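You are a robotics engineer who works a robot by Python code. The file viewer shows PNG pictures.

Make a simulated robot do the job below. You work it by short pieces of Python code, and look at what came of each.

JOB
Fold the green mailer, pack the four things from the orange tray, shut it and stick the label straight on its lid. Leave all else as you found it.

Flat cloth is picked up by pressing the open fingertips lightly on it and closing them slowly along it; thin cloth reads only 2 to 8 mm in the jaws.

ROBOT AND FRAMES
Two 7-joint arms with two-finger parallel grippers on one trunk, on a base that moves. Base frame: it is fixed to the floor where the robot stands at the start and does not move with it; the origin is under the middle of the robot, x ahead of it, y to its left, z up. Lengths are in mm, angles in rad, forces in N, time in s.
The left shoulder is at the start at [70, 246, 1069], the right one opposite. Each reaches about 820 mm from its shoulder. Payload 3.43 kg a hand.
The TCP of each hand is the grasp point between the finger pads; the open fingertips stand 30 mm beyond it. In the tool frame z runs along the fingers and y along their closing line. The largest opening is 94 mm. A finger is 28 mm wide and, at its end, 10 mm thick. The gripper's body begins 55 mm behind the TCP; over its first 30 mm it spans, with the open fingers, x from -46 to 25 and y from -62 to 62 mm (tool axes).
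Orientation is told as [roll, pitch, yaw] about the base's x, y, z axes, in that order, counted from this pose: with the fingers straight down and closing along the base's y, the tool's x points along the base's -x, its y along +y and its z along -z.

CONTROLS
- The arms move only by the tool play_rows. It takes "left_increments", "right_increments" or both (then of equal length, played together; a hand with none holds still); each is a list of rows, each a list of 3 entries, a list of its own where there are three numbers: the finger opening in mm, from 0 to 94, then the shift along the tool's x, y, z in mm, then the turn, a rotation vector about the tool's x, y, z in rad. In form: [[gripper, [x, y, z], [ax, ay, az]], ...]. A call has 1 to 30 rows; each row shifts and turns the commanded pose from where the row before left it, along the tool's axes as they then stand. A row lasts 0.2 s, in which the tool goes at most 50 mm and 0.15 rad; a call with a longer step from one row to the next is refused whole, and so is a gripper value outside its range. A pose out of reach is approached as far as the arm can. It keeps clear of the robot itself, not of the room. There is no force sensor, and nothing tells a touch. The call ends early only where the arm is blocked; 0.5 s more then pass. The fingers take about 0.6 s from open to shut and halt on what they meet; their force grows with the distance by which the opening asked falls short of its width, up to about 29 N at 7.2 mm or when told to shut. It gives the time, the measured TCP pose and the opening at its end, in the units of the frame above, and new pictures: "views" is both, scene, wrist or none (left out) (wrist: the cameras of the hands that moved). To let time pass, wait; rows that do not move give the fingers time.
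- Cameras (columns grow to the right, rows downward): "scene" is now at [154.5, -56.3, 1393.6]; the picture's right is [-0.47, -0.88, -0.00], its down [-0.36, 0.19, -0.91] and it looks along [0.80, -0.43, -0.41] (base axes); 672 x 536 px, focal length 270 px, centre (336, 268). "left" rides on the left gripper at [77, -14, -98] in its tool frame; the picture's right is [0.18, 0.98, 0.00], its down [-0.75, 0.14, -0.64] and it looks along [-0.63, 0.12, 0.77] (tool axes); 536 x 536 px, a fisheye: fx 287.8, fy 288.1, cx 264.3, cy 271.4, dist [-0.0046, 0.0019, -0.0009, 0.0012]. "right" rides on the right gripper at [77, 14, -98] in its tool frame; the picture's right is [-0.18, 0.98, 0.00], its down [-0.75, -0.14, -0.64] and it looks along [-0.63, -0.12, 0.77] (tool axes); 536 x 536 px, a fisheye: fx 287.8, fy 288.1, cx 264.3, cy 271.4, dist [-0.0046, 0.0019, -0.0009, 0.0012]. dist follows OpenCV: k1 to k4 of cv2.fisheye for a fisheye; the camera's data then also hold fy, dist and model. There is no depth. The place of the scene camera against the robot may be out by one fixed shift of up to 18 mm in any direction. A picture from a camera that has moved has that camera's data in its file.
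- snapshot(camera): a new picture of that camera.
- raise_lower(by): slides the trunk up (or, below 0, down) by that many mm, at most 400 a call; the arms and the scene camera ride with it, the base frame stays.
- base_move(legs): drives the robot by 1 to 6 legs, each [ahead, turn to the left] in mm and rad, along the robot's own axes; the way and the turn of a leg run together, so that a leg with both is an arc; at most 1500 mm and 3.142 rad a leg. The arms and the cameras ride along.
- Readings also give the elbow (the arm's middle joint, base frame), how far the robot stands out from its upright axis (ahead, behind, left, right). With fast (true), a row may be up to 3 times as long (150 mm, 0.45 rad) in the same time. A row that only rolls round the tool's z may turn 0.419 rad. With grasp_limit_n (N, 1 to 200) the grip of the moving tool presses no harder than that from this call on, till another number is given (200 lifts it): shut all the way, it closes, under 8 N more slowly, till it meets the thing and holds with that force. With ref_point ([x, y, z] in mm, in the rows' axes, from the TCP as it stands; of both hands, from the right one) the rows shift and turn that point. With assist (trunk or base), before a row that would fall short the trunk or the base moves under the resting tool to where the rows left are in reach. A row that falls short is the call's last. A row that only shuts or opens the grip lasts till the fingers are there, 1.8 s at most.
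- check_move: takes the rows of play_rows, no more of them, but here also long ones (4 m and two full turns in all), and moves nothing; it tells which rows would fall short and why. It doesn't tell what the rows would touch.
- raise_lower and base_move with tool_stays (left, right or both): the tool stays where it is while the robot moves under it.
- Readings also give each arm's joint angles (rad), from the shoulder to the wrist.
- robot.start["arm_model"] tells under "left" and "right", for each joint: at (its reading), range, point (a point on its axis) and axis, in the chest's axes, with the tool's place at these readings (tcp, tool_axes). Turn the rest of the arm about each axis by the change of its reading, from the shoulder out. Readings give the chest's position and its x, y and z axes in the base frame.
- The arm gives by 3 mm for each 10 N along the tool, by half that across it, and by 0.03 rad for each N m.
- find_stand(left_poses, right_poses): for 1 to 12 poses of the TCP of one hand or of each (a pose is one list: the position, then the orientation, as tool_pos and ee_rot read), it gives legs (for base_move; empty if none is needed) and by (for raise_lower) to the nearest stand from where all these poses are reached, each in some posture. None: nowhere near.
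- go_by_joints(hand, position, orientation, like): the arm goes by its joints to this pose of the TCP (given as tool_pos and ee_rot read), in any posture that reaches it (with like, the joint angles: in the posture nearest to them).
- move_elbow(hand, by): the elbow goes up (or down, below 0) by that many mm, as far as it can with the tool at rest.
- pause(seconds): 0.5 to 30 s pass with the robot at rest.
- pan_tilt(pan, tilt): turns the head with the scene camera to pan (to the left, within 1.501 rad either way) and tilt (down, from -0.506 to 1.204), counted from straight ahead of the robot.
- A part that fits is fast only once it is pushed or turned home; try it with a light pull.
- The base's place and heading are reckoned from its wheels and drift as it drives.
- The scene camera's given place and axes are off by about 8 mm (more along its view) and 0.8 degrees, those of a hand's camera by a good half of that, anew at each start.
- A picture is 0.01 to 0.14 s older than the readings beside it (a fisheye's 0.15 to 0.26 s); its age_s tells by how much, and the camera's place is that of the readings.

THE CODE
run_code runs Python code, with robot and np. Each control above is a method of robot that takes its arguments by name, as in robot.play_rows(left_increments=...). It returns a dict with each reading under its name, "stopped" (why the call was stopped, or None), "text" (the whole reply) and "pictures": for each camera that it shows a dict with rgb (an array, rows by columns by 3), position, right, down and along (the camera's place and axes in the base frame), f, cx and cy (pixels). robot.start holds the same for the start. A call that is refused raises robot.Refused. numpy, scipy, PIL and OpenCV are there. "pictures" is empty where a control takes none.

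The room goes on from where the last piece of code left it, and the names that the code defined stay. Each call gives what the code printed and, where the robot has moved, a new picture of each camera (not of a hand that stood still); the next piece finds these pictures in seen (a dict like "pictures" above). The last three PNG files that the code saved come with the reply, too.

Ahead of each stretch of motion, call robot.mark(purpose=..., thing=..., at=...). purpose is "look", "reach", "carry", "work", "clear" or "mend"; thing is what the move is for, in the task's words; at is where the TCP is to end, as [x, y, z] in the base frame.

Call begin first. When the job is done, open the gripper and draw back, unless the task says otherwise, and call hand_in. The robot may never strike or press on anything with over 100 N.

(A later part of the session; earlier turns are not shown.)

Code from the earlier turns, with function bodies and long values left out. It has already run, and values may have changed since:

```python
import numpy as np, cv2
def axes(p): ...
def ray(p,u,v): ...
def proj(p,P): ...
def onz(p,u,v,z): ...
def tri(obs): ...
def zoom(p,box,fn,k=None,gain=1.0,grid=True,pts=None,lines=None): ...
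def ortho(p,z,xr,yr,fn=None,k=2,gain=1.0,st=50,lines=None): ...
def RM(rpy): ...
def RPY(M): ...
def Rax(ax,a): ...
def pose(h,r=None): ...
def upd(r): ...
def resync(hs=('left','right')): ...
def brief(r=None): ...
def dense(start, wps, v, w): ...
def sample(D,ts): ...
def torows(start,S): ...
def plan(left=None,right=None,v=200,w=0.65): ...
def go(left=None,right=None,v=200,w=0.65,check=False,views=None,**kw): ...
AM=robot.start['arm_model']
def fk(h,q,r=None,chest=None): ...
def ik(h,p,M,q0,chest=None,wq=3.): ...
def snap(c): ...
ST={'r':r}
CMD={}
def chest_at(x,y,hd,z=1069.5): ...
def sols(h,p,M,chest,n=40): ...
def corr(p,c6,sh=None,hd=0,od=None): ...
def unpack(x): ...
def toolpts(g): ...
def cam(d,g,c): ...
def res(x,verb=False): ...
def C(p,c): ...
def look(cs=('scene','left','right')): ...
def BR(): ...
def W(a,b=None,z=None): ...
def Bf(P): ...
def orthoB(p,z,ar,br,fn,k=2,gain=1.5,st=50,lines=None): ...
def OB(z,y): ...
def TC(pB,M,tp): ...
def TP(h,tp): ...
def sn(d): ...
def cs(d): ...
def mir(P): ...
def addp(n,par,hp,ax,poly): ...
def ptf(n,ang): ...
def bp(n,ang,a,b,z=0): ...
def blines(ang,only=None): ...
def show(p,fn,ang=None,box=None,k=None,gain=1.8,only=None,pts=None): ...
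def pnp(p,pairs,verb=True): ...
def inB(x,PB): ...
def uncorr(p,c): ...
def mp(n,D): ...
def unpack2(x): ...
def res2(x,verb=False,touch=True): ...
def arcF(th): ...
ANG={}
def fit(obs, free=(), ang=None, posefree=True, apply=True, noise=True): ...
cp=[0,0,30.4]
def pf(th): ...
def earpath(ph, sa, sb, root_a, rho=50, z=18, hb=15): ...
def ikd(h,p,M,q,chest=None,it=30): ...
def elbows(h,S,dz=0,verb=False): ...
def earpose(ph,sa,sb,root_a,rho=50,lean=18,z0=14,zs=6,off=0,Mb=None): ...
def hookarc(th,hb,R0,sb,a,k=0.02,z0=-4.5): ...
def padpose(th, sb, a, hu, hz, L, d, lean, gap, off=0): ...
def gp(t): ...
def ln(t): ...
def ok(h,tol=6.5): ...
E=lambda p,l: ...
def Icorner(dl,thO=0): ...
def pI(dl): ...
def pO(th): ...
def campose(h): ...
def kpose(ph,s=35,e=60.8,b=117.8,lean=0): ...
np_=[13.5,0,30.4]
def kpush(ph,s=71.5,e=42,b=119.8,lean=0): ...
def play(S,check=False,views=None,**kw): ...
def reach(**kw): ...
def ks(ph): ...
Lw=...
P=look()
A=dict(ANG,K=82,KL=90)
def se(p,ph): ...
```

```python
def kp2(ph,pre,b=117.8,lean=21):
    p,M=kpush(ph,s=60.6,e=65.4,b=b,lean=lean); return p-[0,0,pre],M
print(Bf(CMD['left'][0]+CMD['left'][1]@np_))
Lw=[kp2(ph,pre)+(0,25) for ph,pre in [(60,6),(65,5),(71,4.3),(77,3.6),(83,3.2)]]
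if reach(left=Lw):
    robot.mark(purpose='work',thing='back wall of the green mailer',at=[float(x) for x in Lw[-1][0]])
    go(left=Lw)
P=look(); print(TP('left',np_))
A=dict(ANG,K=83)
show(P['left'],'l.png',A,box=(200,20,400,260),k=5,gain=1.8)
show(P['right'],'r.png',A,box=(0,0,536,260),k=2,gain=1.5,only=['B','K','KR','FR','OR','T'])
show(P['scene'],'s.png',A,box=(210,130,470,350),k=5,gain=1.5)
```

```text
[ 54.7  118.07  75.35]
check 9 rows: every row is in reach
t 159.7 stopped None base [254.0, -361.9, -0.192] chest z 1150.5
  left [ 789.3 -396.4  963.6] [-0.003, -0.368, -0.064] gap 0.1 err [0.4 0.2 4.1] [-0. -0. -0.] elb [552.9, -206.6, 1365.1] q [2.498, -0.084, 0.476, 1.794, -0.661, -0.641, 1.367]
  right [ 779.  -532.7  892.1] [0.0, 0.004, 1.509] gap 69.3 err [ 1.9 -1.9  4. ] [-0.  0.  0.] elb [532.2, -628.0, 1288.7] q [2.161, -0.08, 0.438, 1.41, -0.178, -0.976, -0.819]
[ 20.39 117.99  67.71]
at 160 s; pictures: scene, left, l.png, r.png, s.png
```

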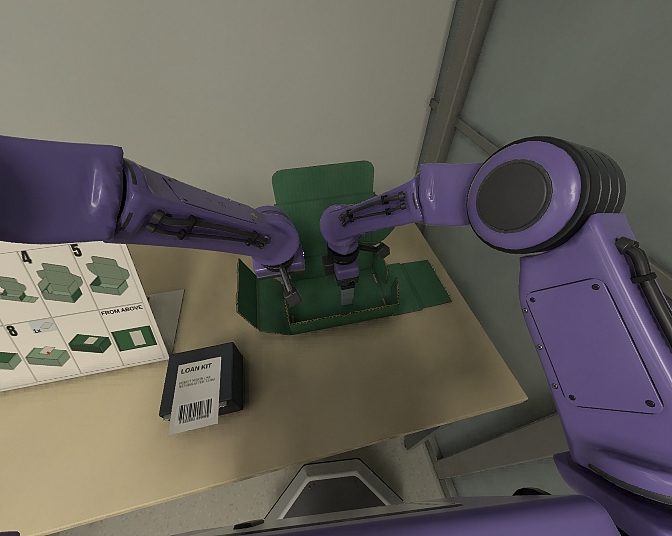

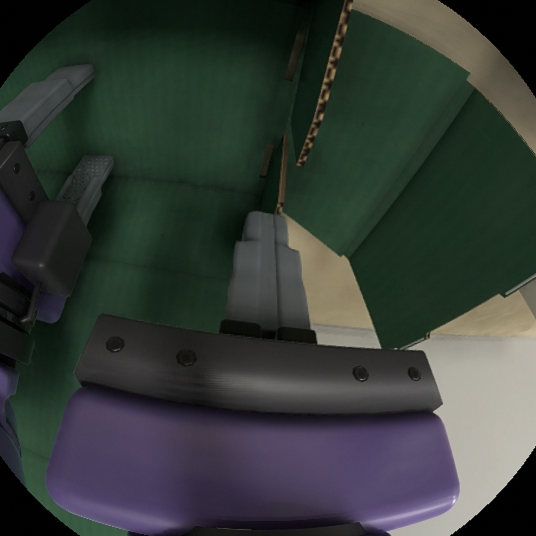

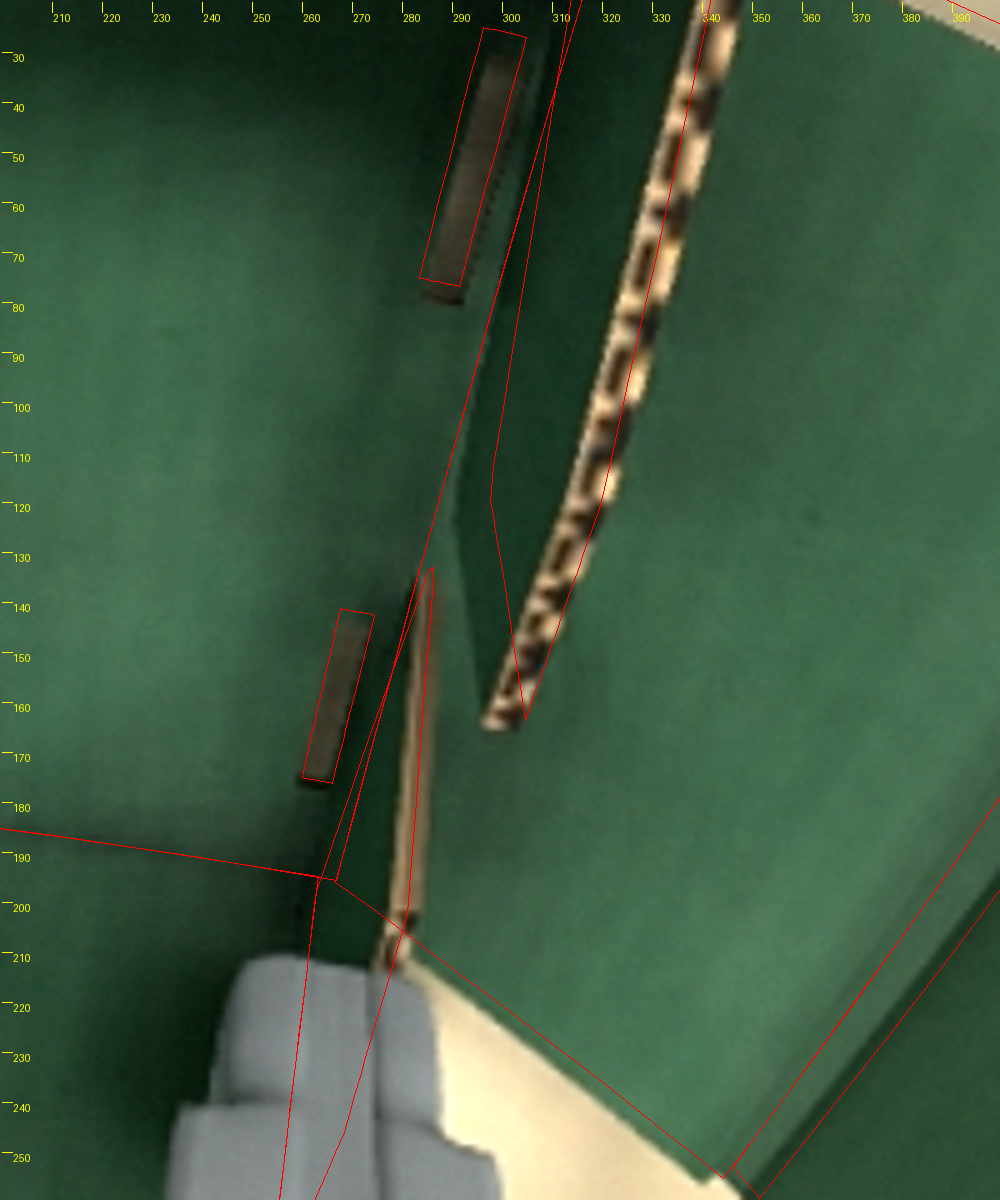

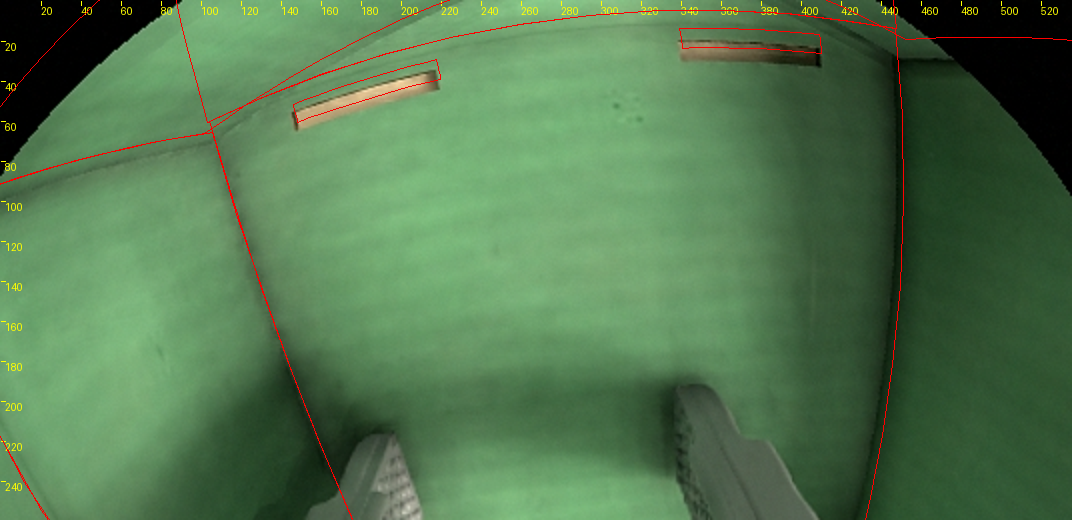

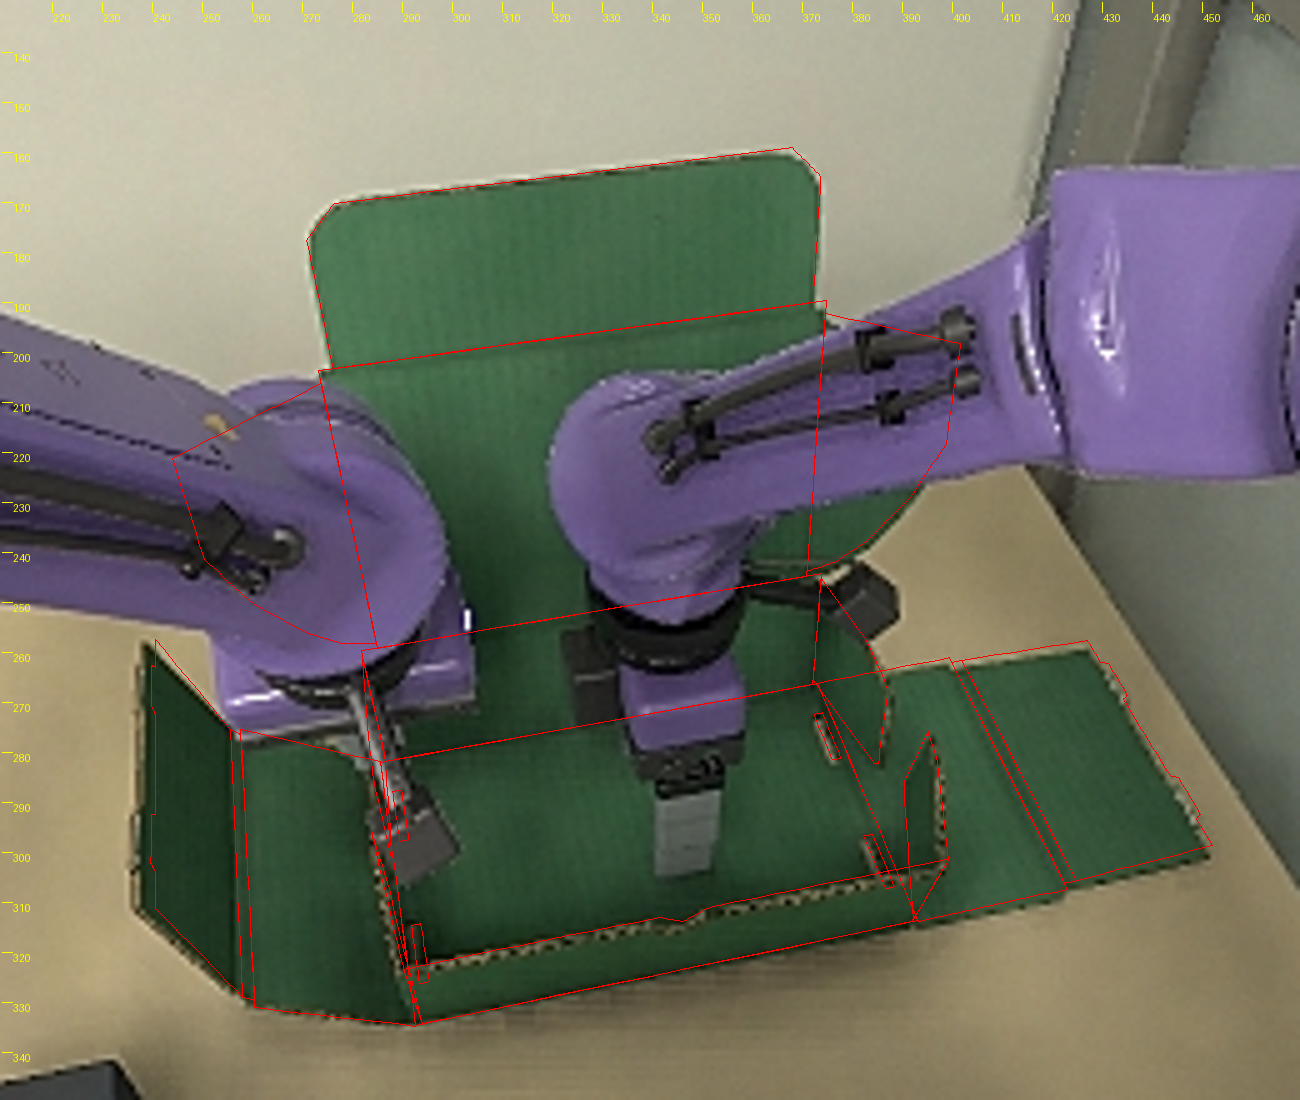

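```python
ANG.update(K=83)
fit([(P['left'],[('B',41,114.7,267,159.5),('B',-41,114.7,295,53),('KL',136.7,192.3,280.5,202,-1.3),('FL',-136.7,192.3,300,164.5,-1.3),('OL',78.5,199.7,342,256)]),
     (P['right'],[('B',41,-114.7,182,49.5),('B',-41,-114.7,373.5,25.5)]),
     (P['scene'],[('B',41,-114.7,374.3,277.7),('FR',-136.7,-192.3,395.8,277,-1.3),('T',309,-111,374,191.5),('T',309,111,274,204.5),('OR',78.5,-199.7,399.5,262.5),('IR',-72,-280.8,450.5,300)])],free=['K','KL','F','FL','OL','FR'])
for n,sa in(('FR',-1),('KR',1)): print(n,bp(n,ANG,sa*148.2,-167.3,-1.3),bp(n,ANG,sa*136,-191.2,-1.3))
MkB=lambda: OB([0,0,-1],[1,0,0])
print(RPY(MkB()),RPY(CMD['right'][1]),TP('right',cp))
Mk=MkB()
Rw=[(TC([14,-22,25],Mk,cp),Mk,70,100),(TC([5,-50,80],Mk,cp),Mk,78),(TC([-2,-95,98],Mk,cp),Mk,85),(TC([-4,-127,92],Mk,cp),Mk,85,100)]
elbows('right',plan(right=Rw)['right'],0); elbows('right',plan(right=Rw)['right'],60)
reach(right=Rw)
```

```text
rms 0.44 shift B [0.65 1.61 0.  ] yaw deg -0.54 {'K': 83.1, 'KL': 89.6, 'F': 80.8, 'FL': 87.9, 'OL': 36.9, 'FR': 72.9} cam [-0.75 -0.47 -1.03  1.39  0.26 -0.97 -0.64  0.21 -1.72]
FR [ -43.05 -133.98   77.14] [ -18.55 -141.01   68.75]
KR [  38.24 -126.95   75.93] [  13.31 -130.52   66.68]
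[ 0.    0.   -1.64] [0.  0.  1.5] [ 20.   -20.14  -0.97]
right dz 0 elbow min y [ 478.88 -800.16 1054.95] max j1 2.15 end [ 478.88 -800.16 1054.95    1.11    0.59    2.25    1.62   -0.9    -2.6    -2.95] emax 0.1
right dz 60 elbow min y [ 463.66 -752.52 1036.34] max j1 2.01 end [ 463.66 -752.52 1036.34    0.79    0.4     2.55    1.62   -1.06   -2.86   -2.89] emax 14.5
check 30 rows: every row is in reach
at 160 s; pictures: scene
```

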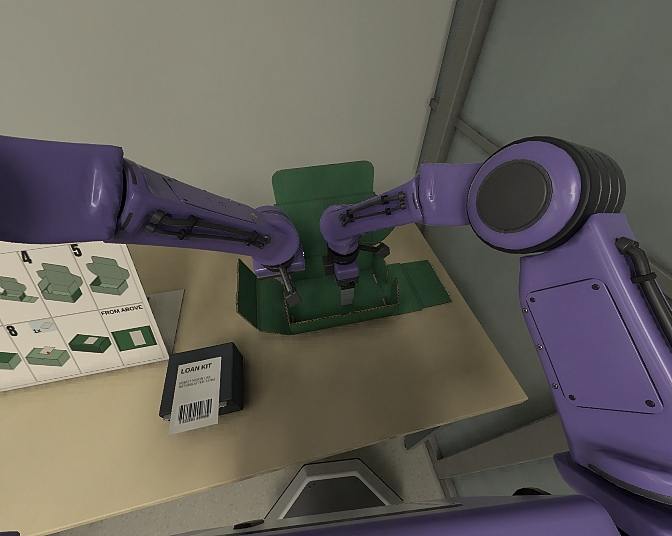

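```python
MkB=lambda: OB([0,0,-1],[-1,0,0]); MvB=lambda: OB([0,0,-1],[0,1,0])
Mk=MkB(); print(RPY(Mk))
Rw=[(TC([16,-22,25],Mk,cp),Mk,70,100),(TC([5,-50,80],Mk,cp),Mk,78),(TC([-2,-95,98],Mk,cp),Mk,85),(TC([-4,-128,92],Mk,cp),Mk,85,100)]
elbows('right',plan(right=Rw)['right'],0,True); elbows('right',plan(right=Rw)['right'],60)
reach(right=Rw); print(AM['right']['range'])
```

```text
[0.  0.  1.5]
[ 532.16 -628.25 1285.69    2.15   -0.09    0.43    1.41   -0.18   -0.96   -0.82] 0.0
[ 528.63 -630.24 1292.03    2.17   -0.08    0.44    1.42   -0.17   -0.98   -0.81] 0.1
[ 521.38 -634.18 1303.95    2.22   -0.06    0.45    1.44   -0.16   -1.01   -0.81] 0.0
[ 503.7  -648.29 1327.33    2.31    0.      0.45    1.51   -0.14   -1.06   -0.82] 0.0
[ 486.24 -665.76 1344.29    2.39    0.07    0.44    1.56   -0.13   -1.1    -0.84] 0.0
[ 472.84 -685.85 1352.14    2.43    0.15    0.41    1.6    -0.15   -1.12   -0.88] 0.0
[ 469.65 -696.65 1351.24    2.43    0.18    0.38    1.62   -0.17   -1.11   -0.91] 0.0
[ 468.   -702.   1350.62    2.43    0.2     0.37    1.62   -0.18   -1.1    -0.93] 0.2
right dz 0 elbow min y [ 468.   -702.   1350.62] max j1 2.43 end [ 468.   -702.   1350.62    2.43    0.2     0.37    1.62   -0.18   -1.1    -0.93] emax 0.2
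right dz 60 elbow min y [ 492.41 -697.86 1385.68] max j1 2.32 end [ 492.41 -697.86 1385.68    2.32    0.17    0.34    1.62   -0.25   -0.95   -0.96] emax 0.2
check 7 rows: every row is in reach
[[-1.15192, 2.96706], [-0.40143, 2.56563], [-2.56563, 2.56563], [0.03491, 2.51327], [-2.86234, 2.86234], [-2.86234, 2.86234], [-3.00197, 3.00197]]
at 160 s; pictures: scene
```

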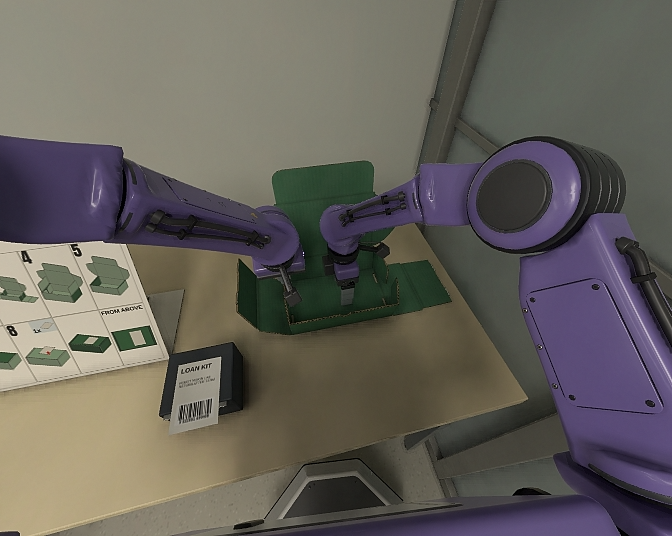

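```python
robot.mark(purpose='reach',thing='top edges of the right ears of the green mailer',at=[float(x) for x in Rw[-1][0]])
go(right=Rw,v=150)
P=look(); print(TP('right',cp))
show(P['right'],'r.png',ANG,box=(60,60,480,380),k=3,gain=1.7,only=['B','K','KR','FR','OR','F'])
show(P['left'],'l.png',ANG,box=(200,20,400,260),k=4,gain=1.8)
show(P['scene'],'s.png',ANG,box=(210,130,470,350),k=5,gain=1.5)
```

```text
t 162.5 stopped None base [254.0, -361.9, -0.192] chest z 1149.2
  left [ 789.7 -396.7  963.7] [-0.004, -0.366, -0.064] gap 0.1 err [ 0.8 -0.1  4.2] [-0.  0. -0.] elb [555.2, -207.5, 1363.9] q [2.499, -0.082, 0.478, 1.796, -0.658, -0.644, 1.367]
  right [ 750.7 -639.5  984.6] [0.005, -0.001, 1.495] gap 84.6 err [ 3.5 -0.9 -0.5] [ 0.    0.01 -0.  ] elb [470.6, -701.0, 1353.6] q [2.433, 0.194, 0.367, 1.611, -0.171, -1.114, -0.929]
[  -0.56 -128.57   91.53]
at 163 s; pictures: scene, right, r.png, l.png, s.png
```

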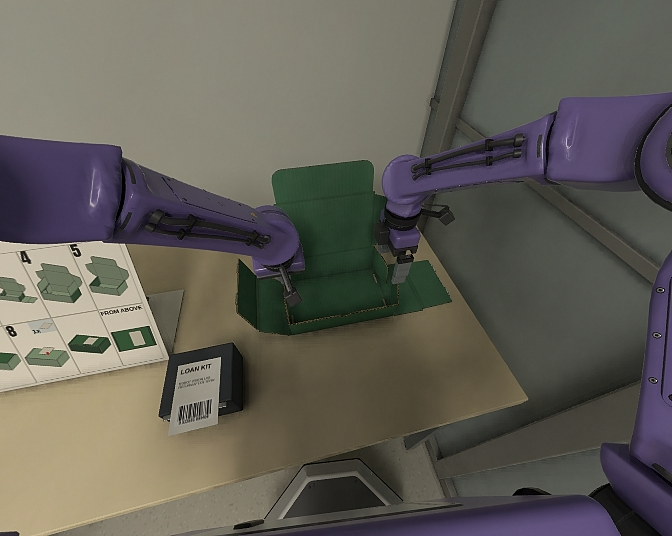

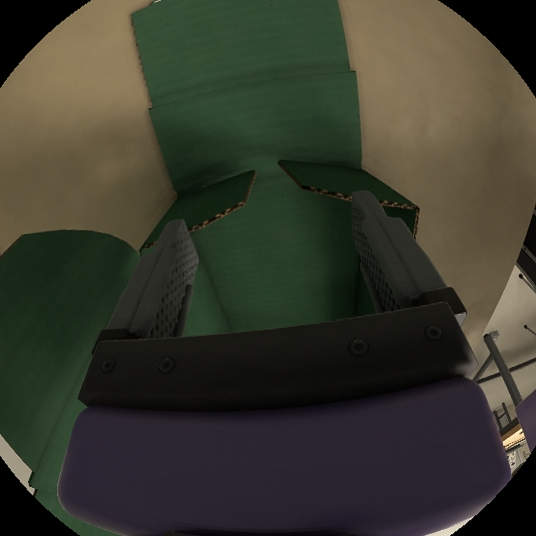

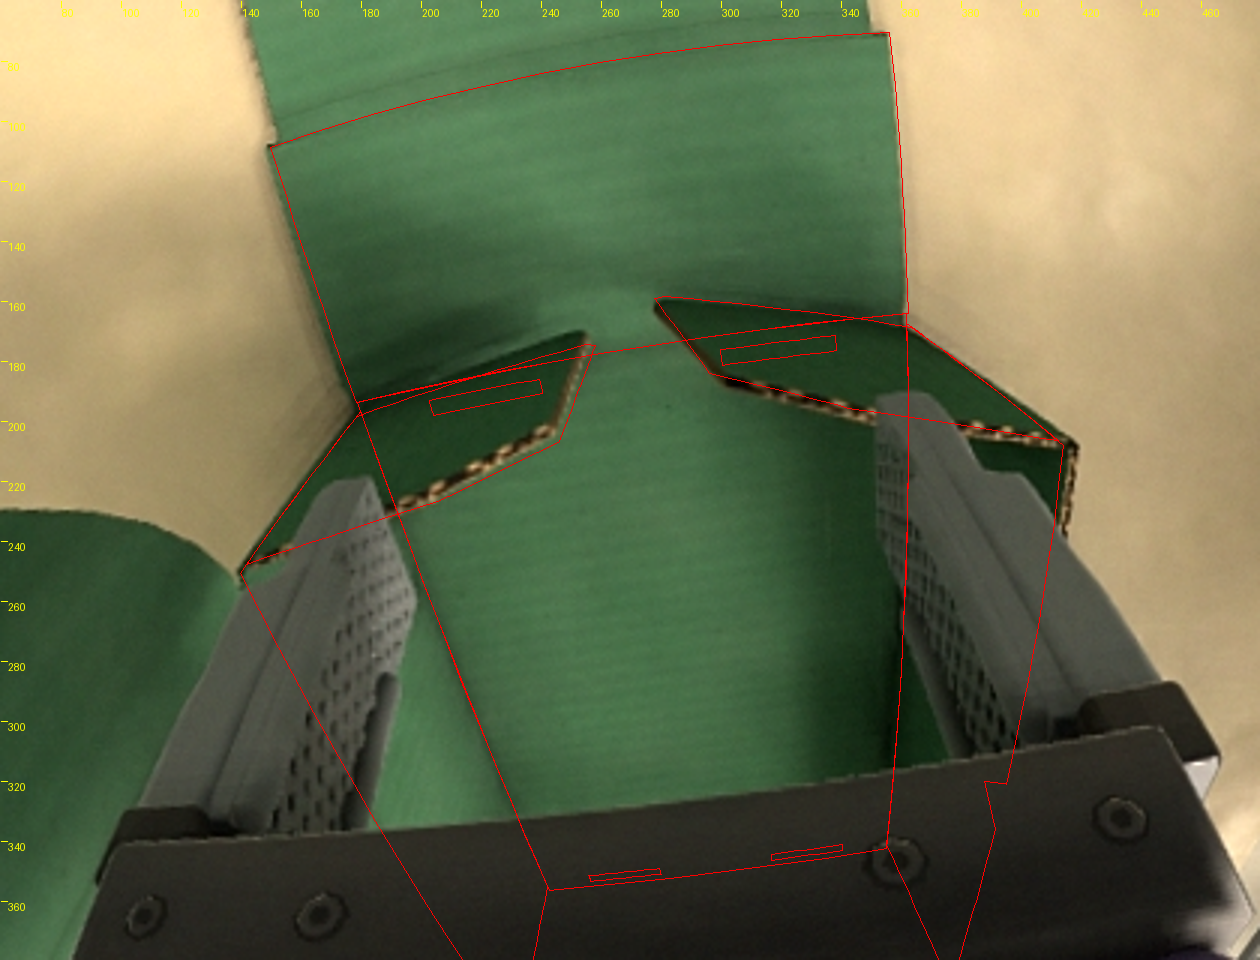

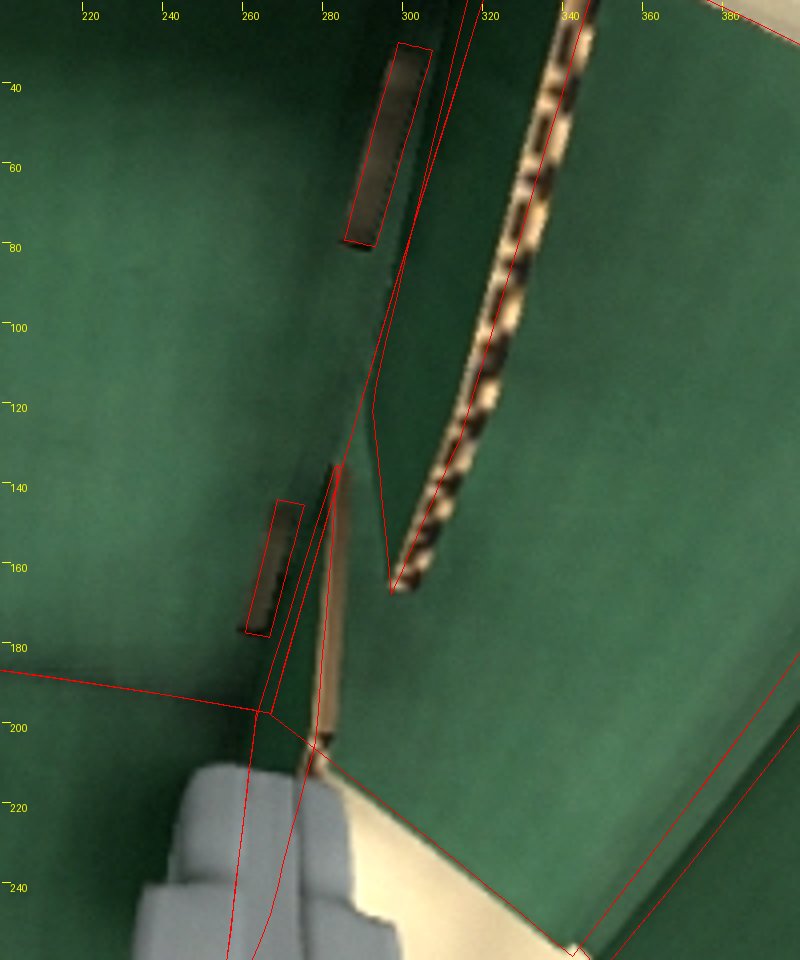

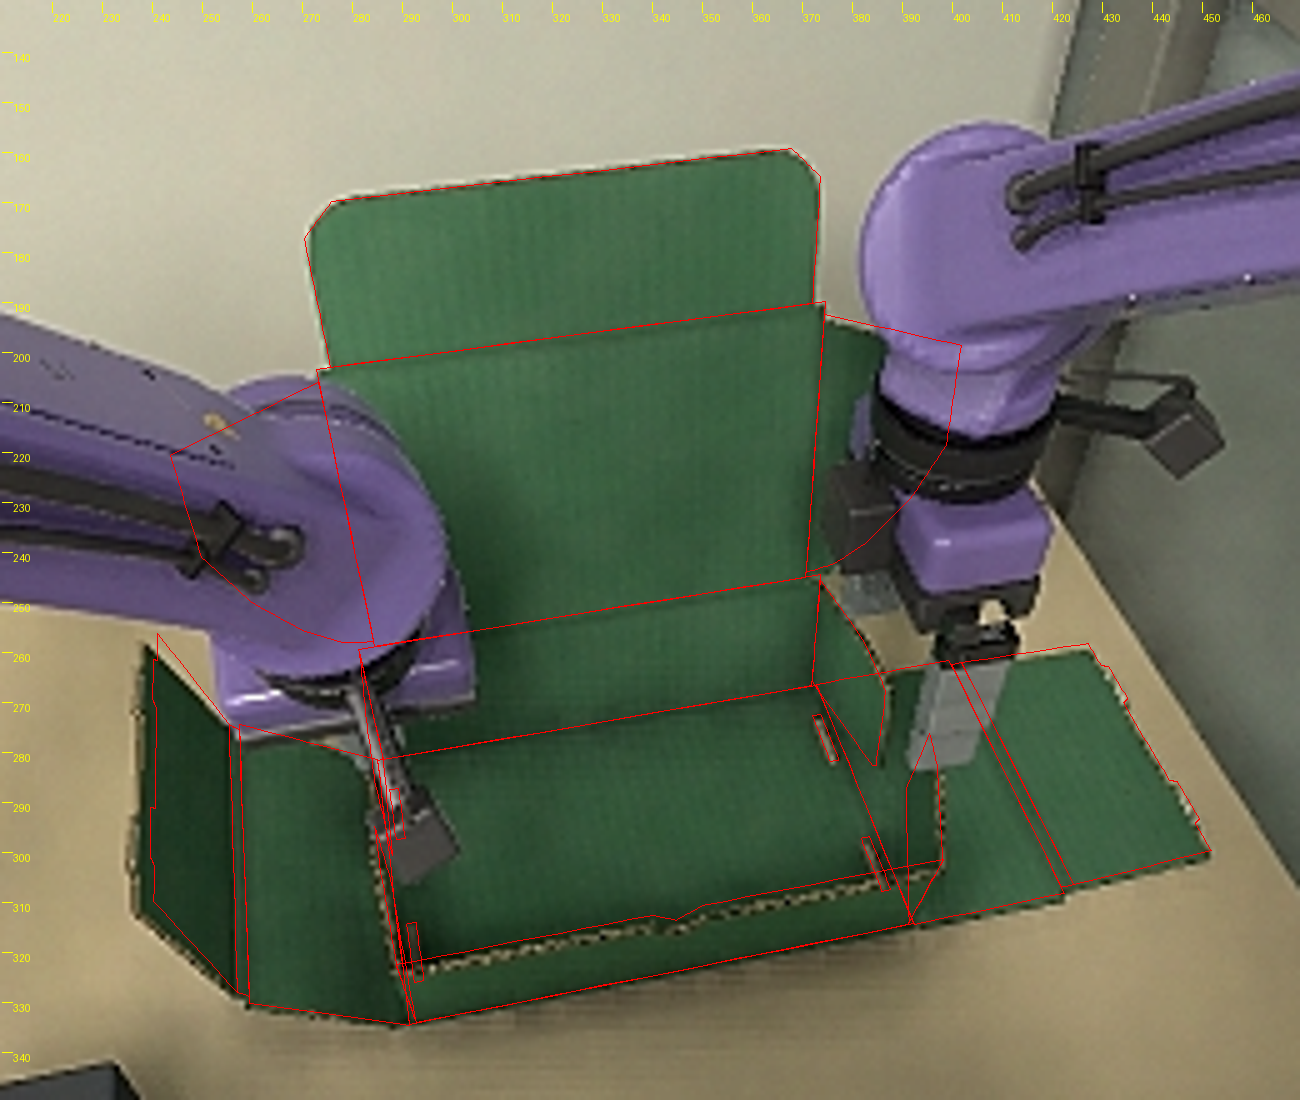

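```python
fit([(P['left'],[('B',41,114.7,267,160),('B',-41,114.7,295,54),('KL',136.7,192.3,280.5,202.5,-1.3),('FL',-136.7,192.3,300.5,166,-1.3),('OL',78.5,199.7,342,256)]),
     (P['right'],[('FR',-136.7,-192.3,300,187,-1.3),('FR',-81,-190,277.8,161,-1.3),('KR',136.7,-192.3,244.5,203,-1.3),('KR',81,-190,255,171,-1.3),('F',-154.4,-119,416.5,208),('OR',78.5,-199.7,149,109),('OR',-78.5,-199.7,355,71.5)]),
     (P['scene'],[('B',41,-114.7,374.3,277.7),('T',309,-111,374,191.5),('T',309,111,274,204.5),('OR',78.5,-199.7,399.5,262.5),('IR',-72,-280.8,450.5,300)])],free=['K','KL','F','FL','OL','FR','KR'])
for n,sa in(('FR',-1),('KR',1)): print(n,bp(n,ANG,sa*148.2,-167.3,-1.3),bp(n,ANG,sa*136,-191.2,-1.3))
CMD['right'][0]=CMD['right'][0]+[2.5,-0.5,-0.3]; Mk=MkB()
Rw=[(TC([-3.5,-130,82],Mk,cp),Mk,74,50),(TC([-3,-130,76],Mk,cp),Mk,72,25),(TC([-1,-130,68.5],Mk,cp),Mk,63,14)]
robot.mark(purpose='work',thing='front and back walls of the green mailer',at=[float(x) for x in Rw[-1][0]])
go(right=Rw)
P=look(); print(TP('right',cp),TP('left',np_))
A=dict(ANG,K=86,F=86)
show(P['right'],'r.png',A,box=(60,60,480,380),k=3,gain=1.7,only=['B','K','KR','FR','OR','F'])
show(P['left'],'l.png',A,box=(200,20,400,260),k=4,gain=1.8)
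show(P['scene'],'s.png',A,box=(210,130,470,350),k=5,gain=1.5)
```

```text
rms 0.55 shift B [-0.09  0.06  0.  ] yaw deg -0.11 {'K': 83.5, 'KL': 89.6, 'F': 78.7, 'FL': 88.2, 'OL': 36.0, 'FR': 74.8, 'KR': 80.4} cam [-0.91 -0.48 -0.45  1.01  0.19 -0.21 -0.1   0.29 -1.4 ]
FR [ -45.39 -132.42   78.44] [ -20.39 -138.68   70.99]
KR [  37.86 -127.79   75.63] [  13.06 -131.77   66.19]
t 164.4 stopped None base [254.0, -361.9, -0.192] chest z 1149.4
  left [ 789.2 -396.7  963.5] [-0.002, -0.364, -0.068] gap 0.1 err [ 0.3 -0.1  4. ] [-0.    0.   -0.01] elb [555.2, -207.5, 1363.9] q [2.499, -0.084, 0.476, 1.794, -0.66, -0.641, 1.367]
  right [ 750.  -640.5  967.5] [0.006, 0.004, 1.494] gap 64.7 err [0.3 0.3 5.9] [-0.    0.01 -0.  ] elb [478.0, -700.9, 1338.1] q [2.395, 0.185, 0.358, 1.604, -0.192, -1.079, -0.937]
[  -0.88 -129.84   74.43] [ 18.29 116.27  67.62]
at 164 s; pictures: scene, right, r.png, l.png, s.png
```

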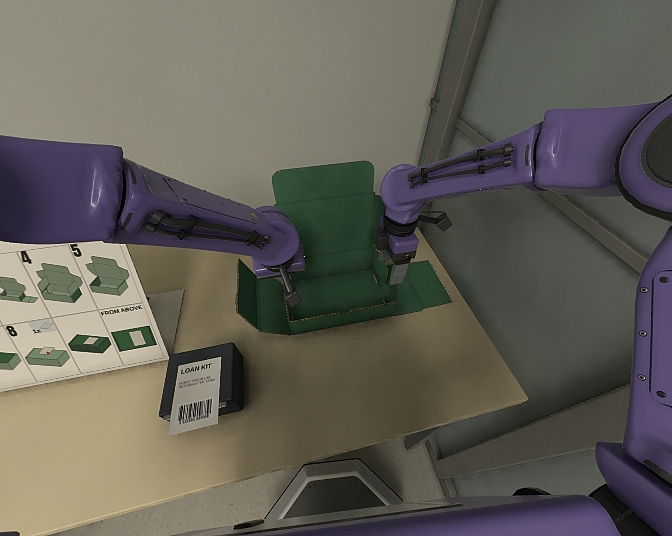

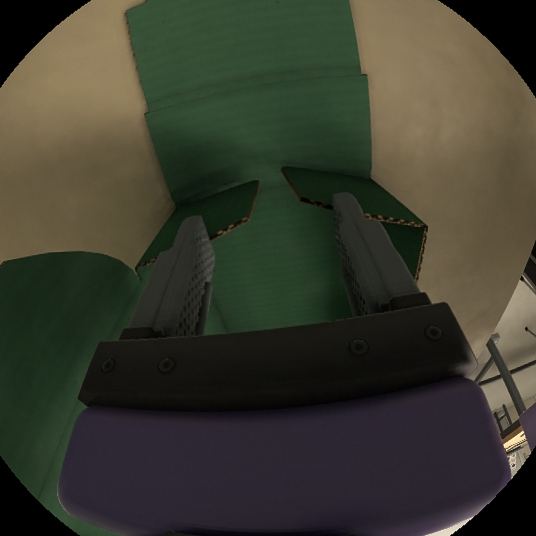

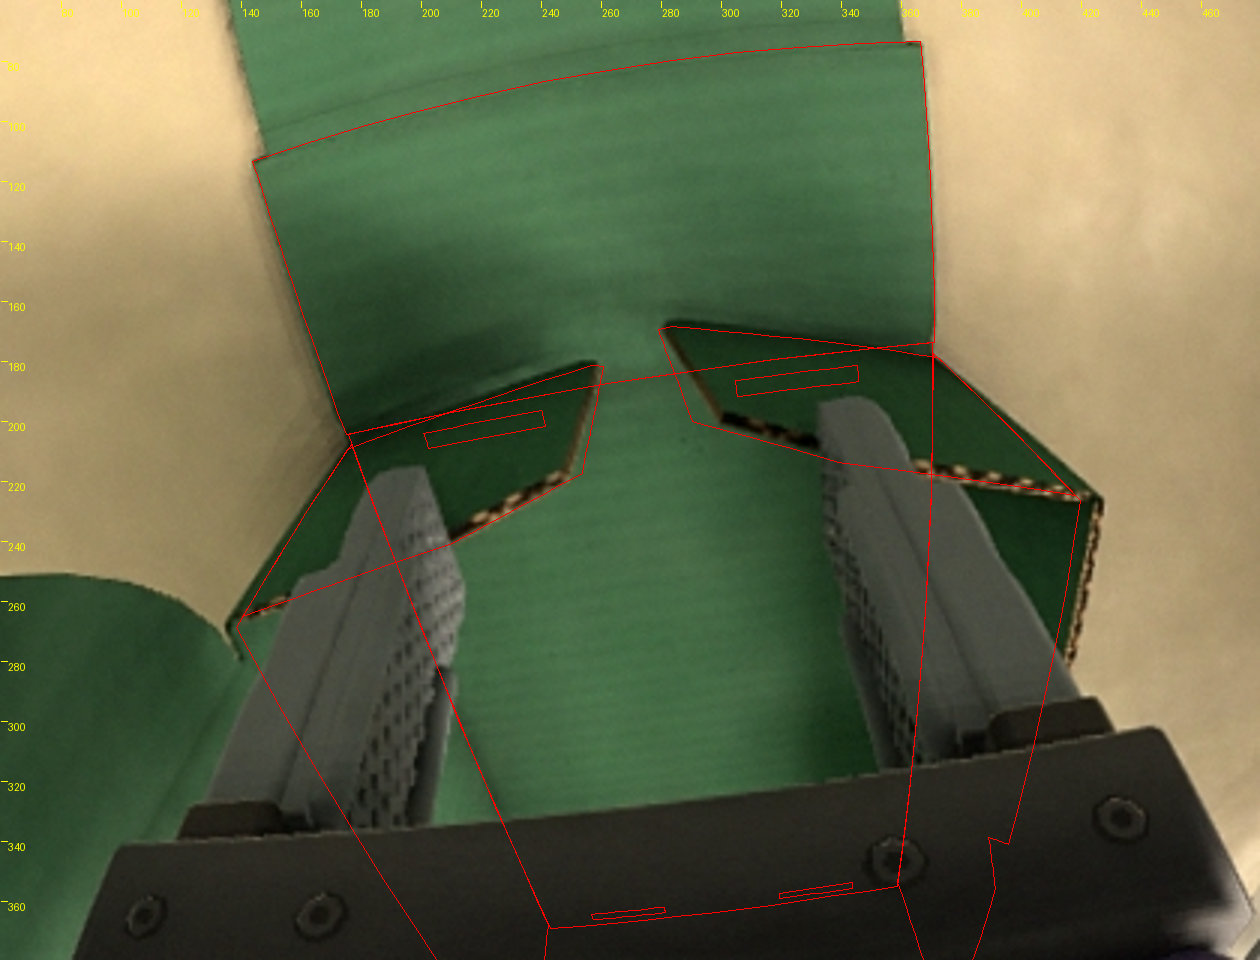

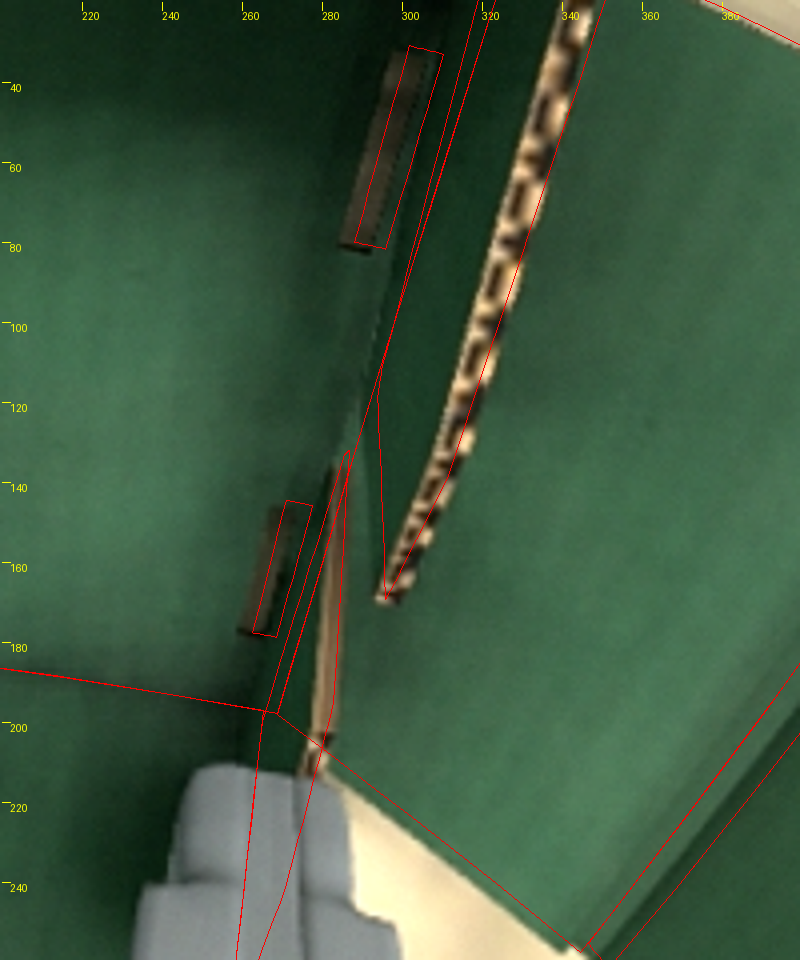

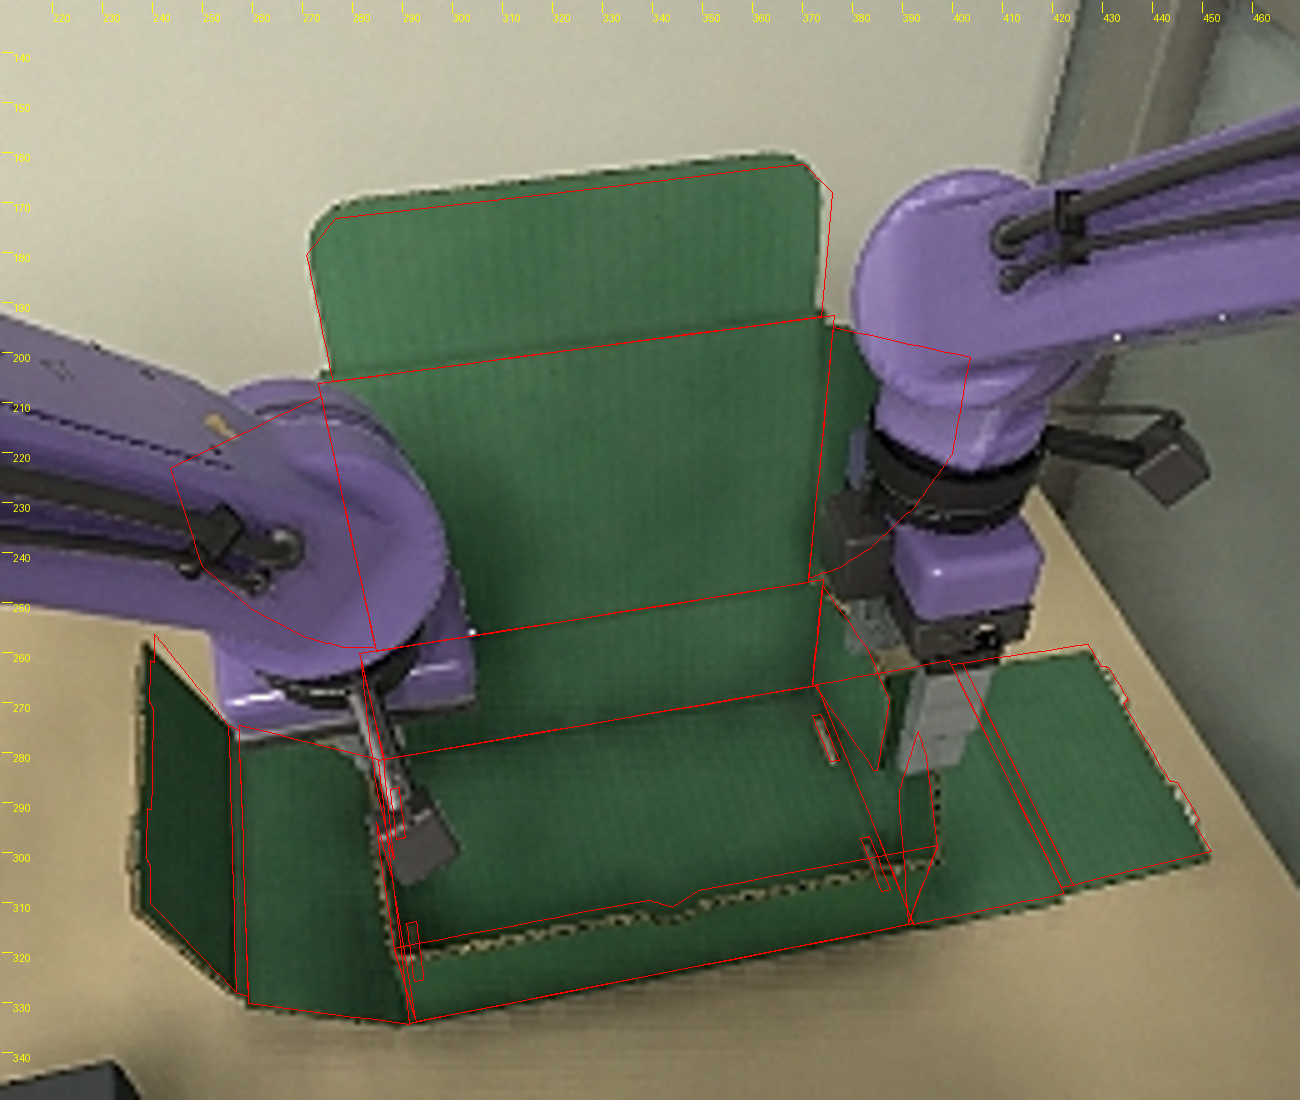

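```python
Rw=[(TC([0.3,-116,66.3],Mk,cp),Mk,53,14)]
Lw=[(CMD['left'][0]+BR()@[-4,0,-1.2],None,0,5)]
robot.mark(purpose='work',thing='front and back walls of the green mailer',at=[float(x) for x in Rw[-1][0]])
go(right=Rw,left=Lw)
P=look(); print(TP('right',cp),TP('left',np_))
A=dict(ANG,K=87,F=87,FR=90,KR=95)
show(P['right'],'r.png',A,box=(100,60,480,340),k=3,gain=1.7,only=['B','K','KR','FR','OR','F'])
show(P['left'],'l.png',A,box=(200,20,536,380),k=3,gain=1.8)
show(P['scene'],'s.png',A,box=(210,130,470,350),k=5,gain=1.5)
```

```text
t 166.3 stopped None base [254.0, -361.9, -0.192] chest z 1149.4
  left [ 783.9 -397.1  960.6] [-0.003, -0.365, -0.066] gap 0.1 err [-1.  -0.8  2.3] [-0.    0.   -0.01] elb [551.1, -211.4, 1362.5] q [2.505, -0.091, 0.476, 1.81, -0.663, -0.628, 1.375]
  right [ 753.2 -627.3  965.9] [-0.008, 0.001, 1.497] gap 52.1 err [ 1.2 -0.4  6.5] [-0.   -0.01  0.  ] elb [483.7, -695.1, 1339.1] q [2.389, 0.161, 0.372, 1.607, -0.194, -1.051, -0.923]
[   1.74 -116.34   72.83] [ 13.07 115.44  64.72]
at 166 s; pictures: scene, right, left, r.png, l.png, s.png
```

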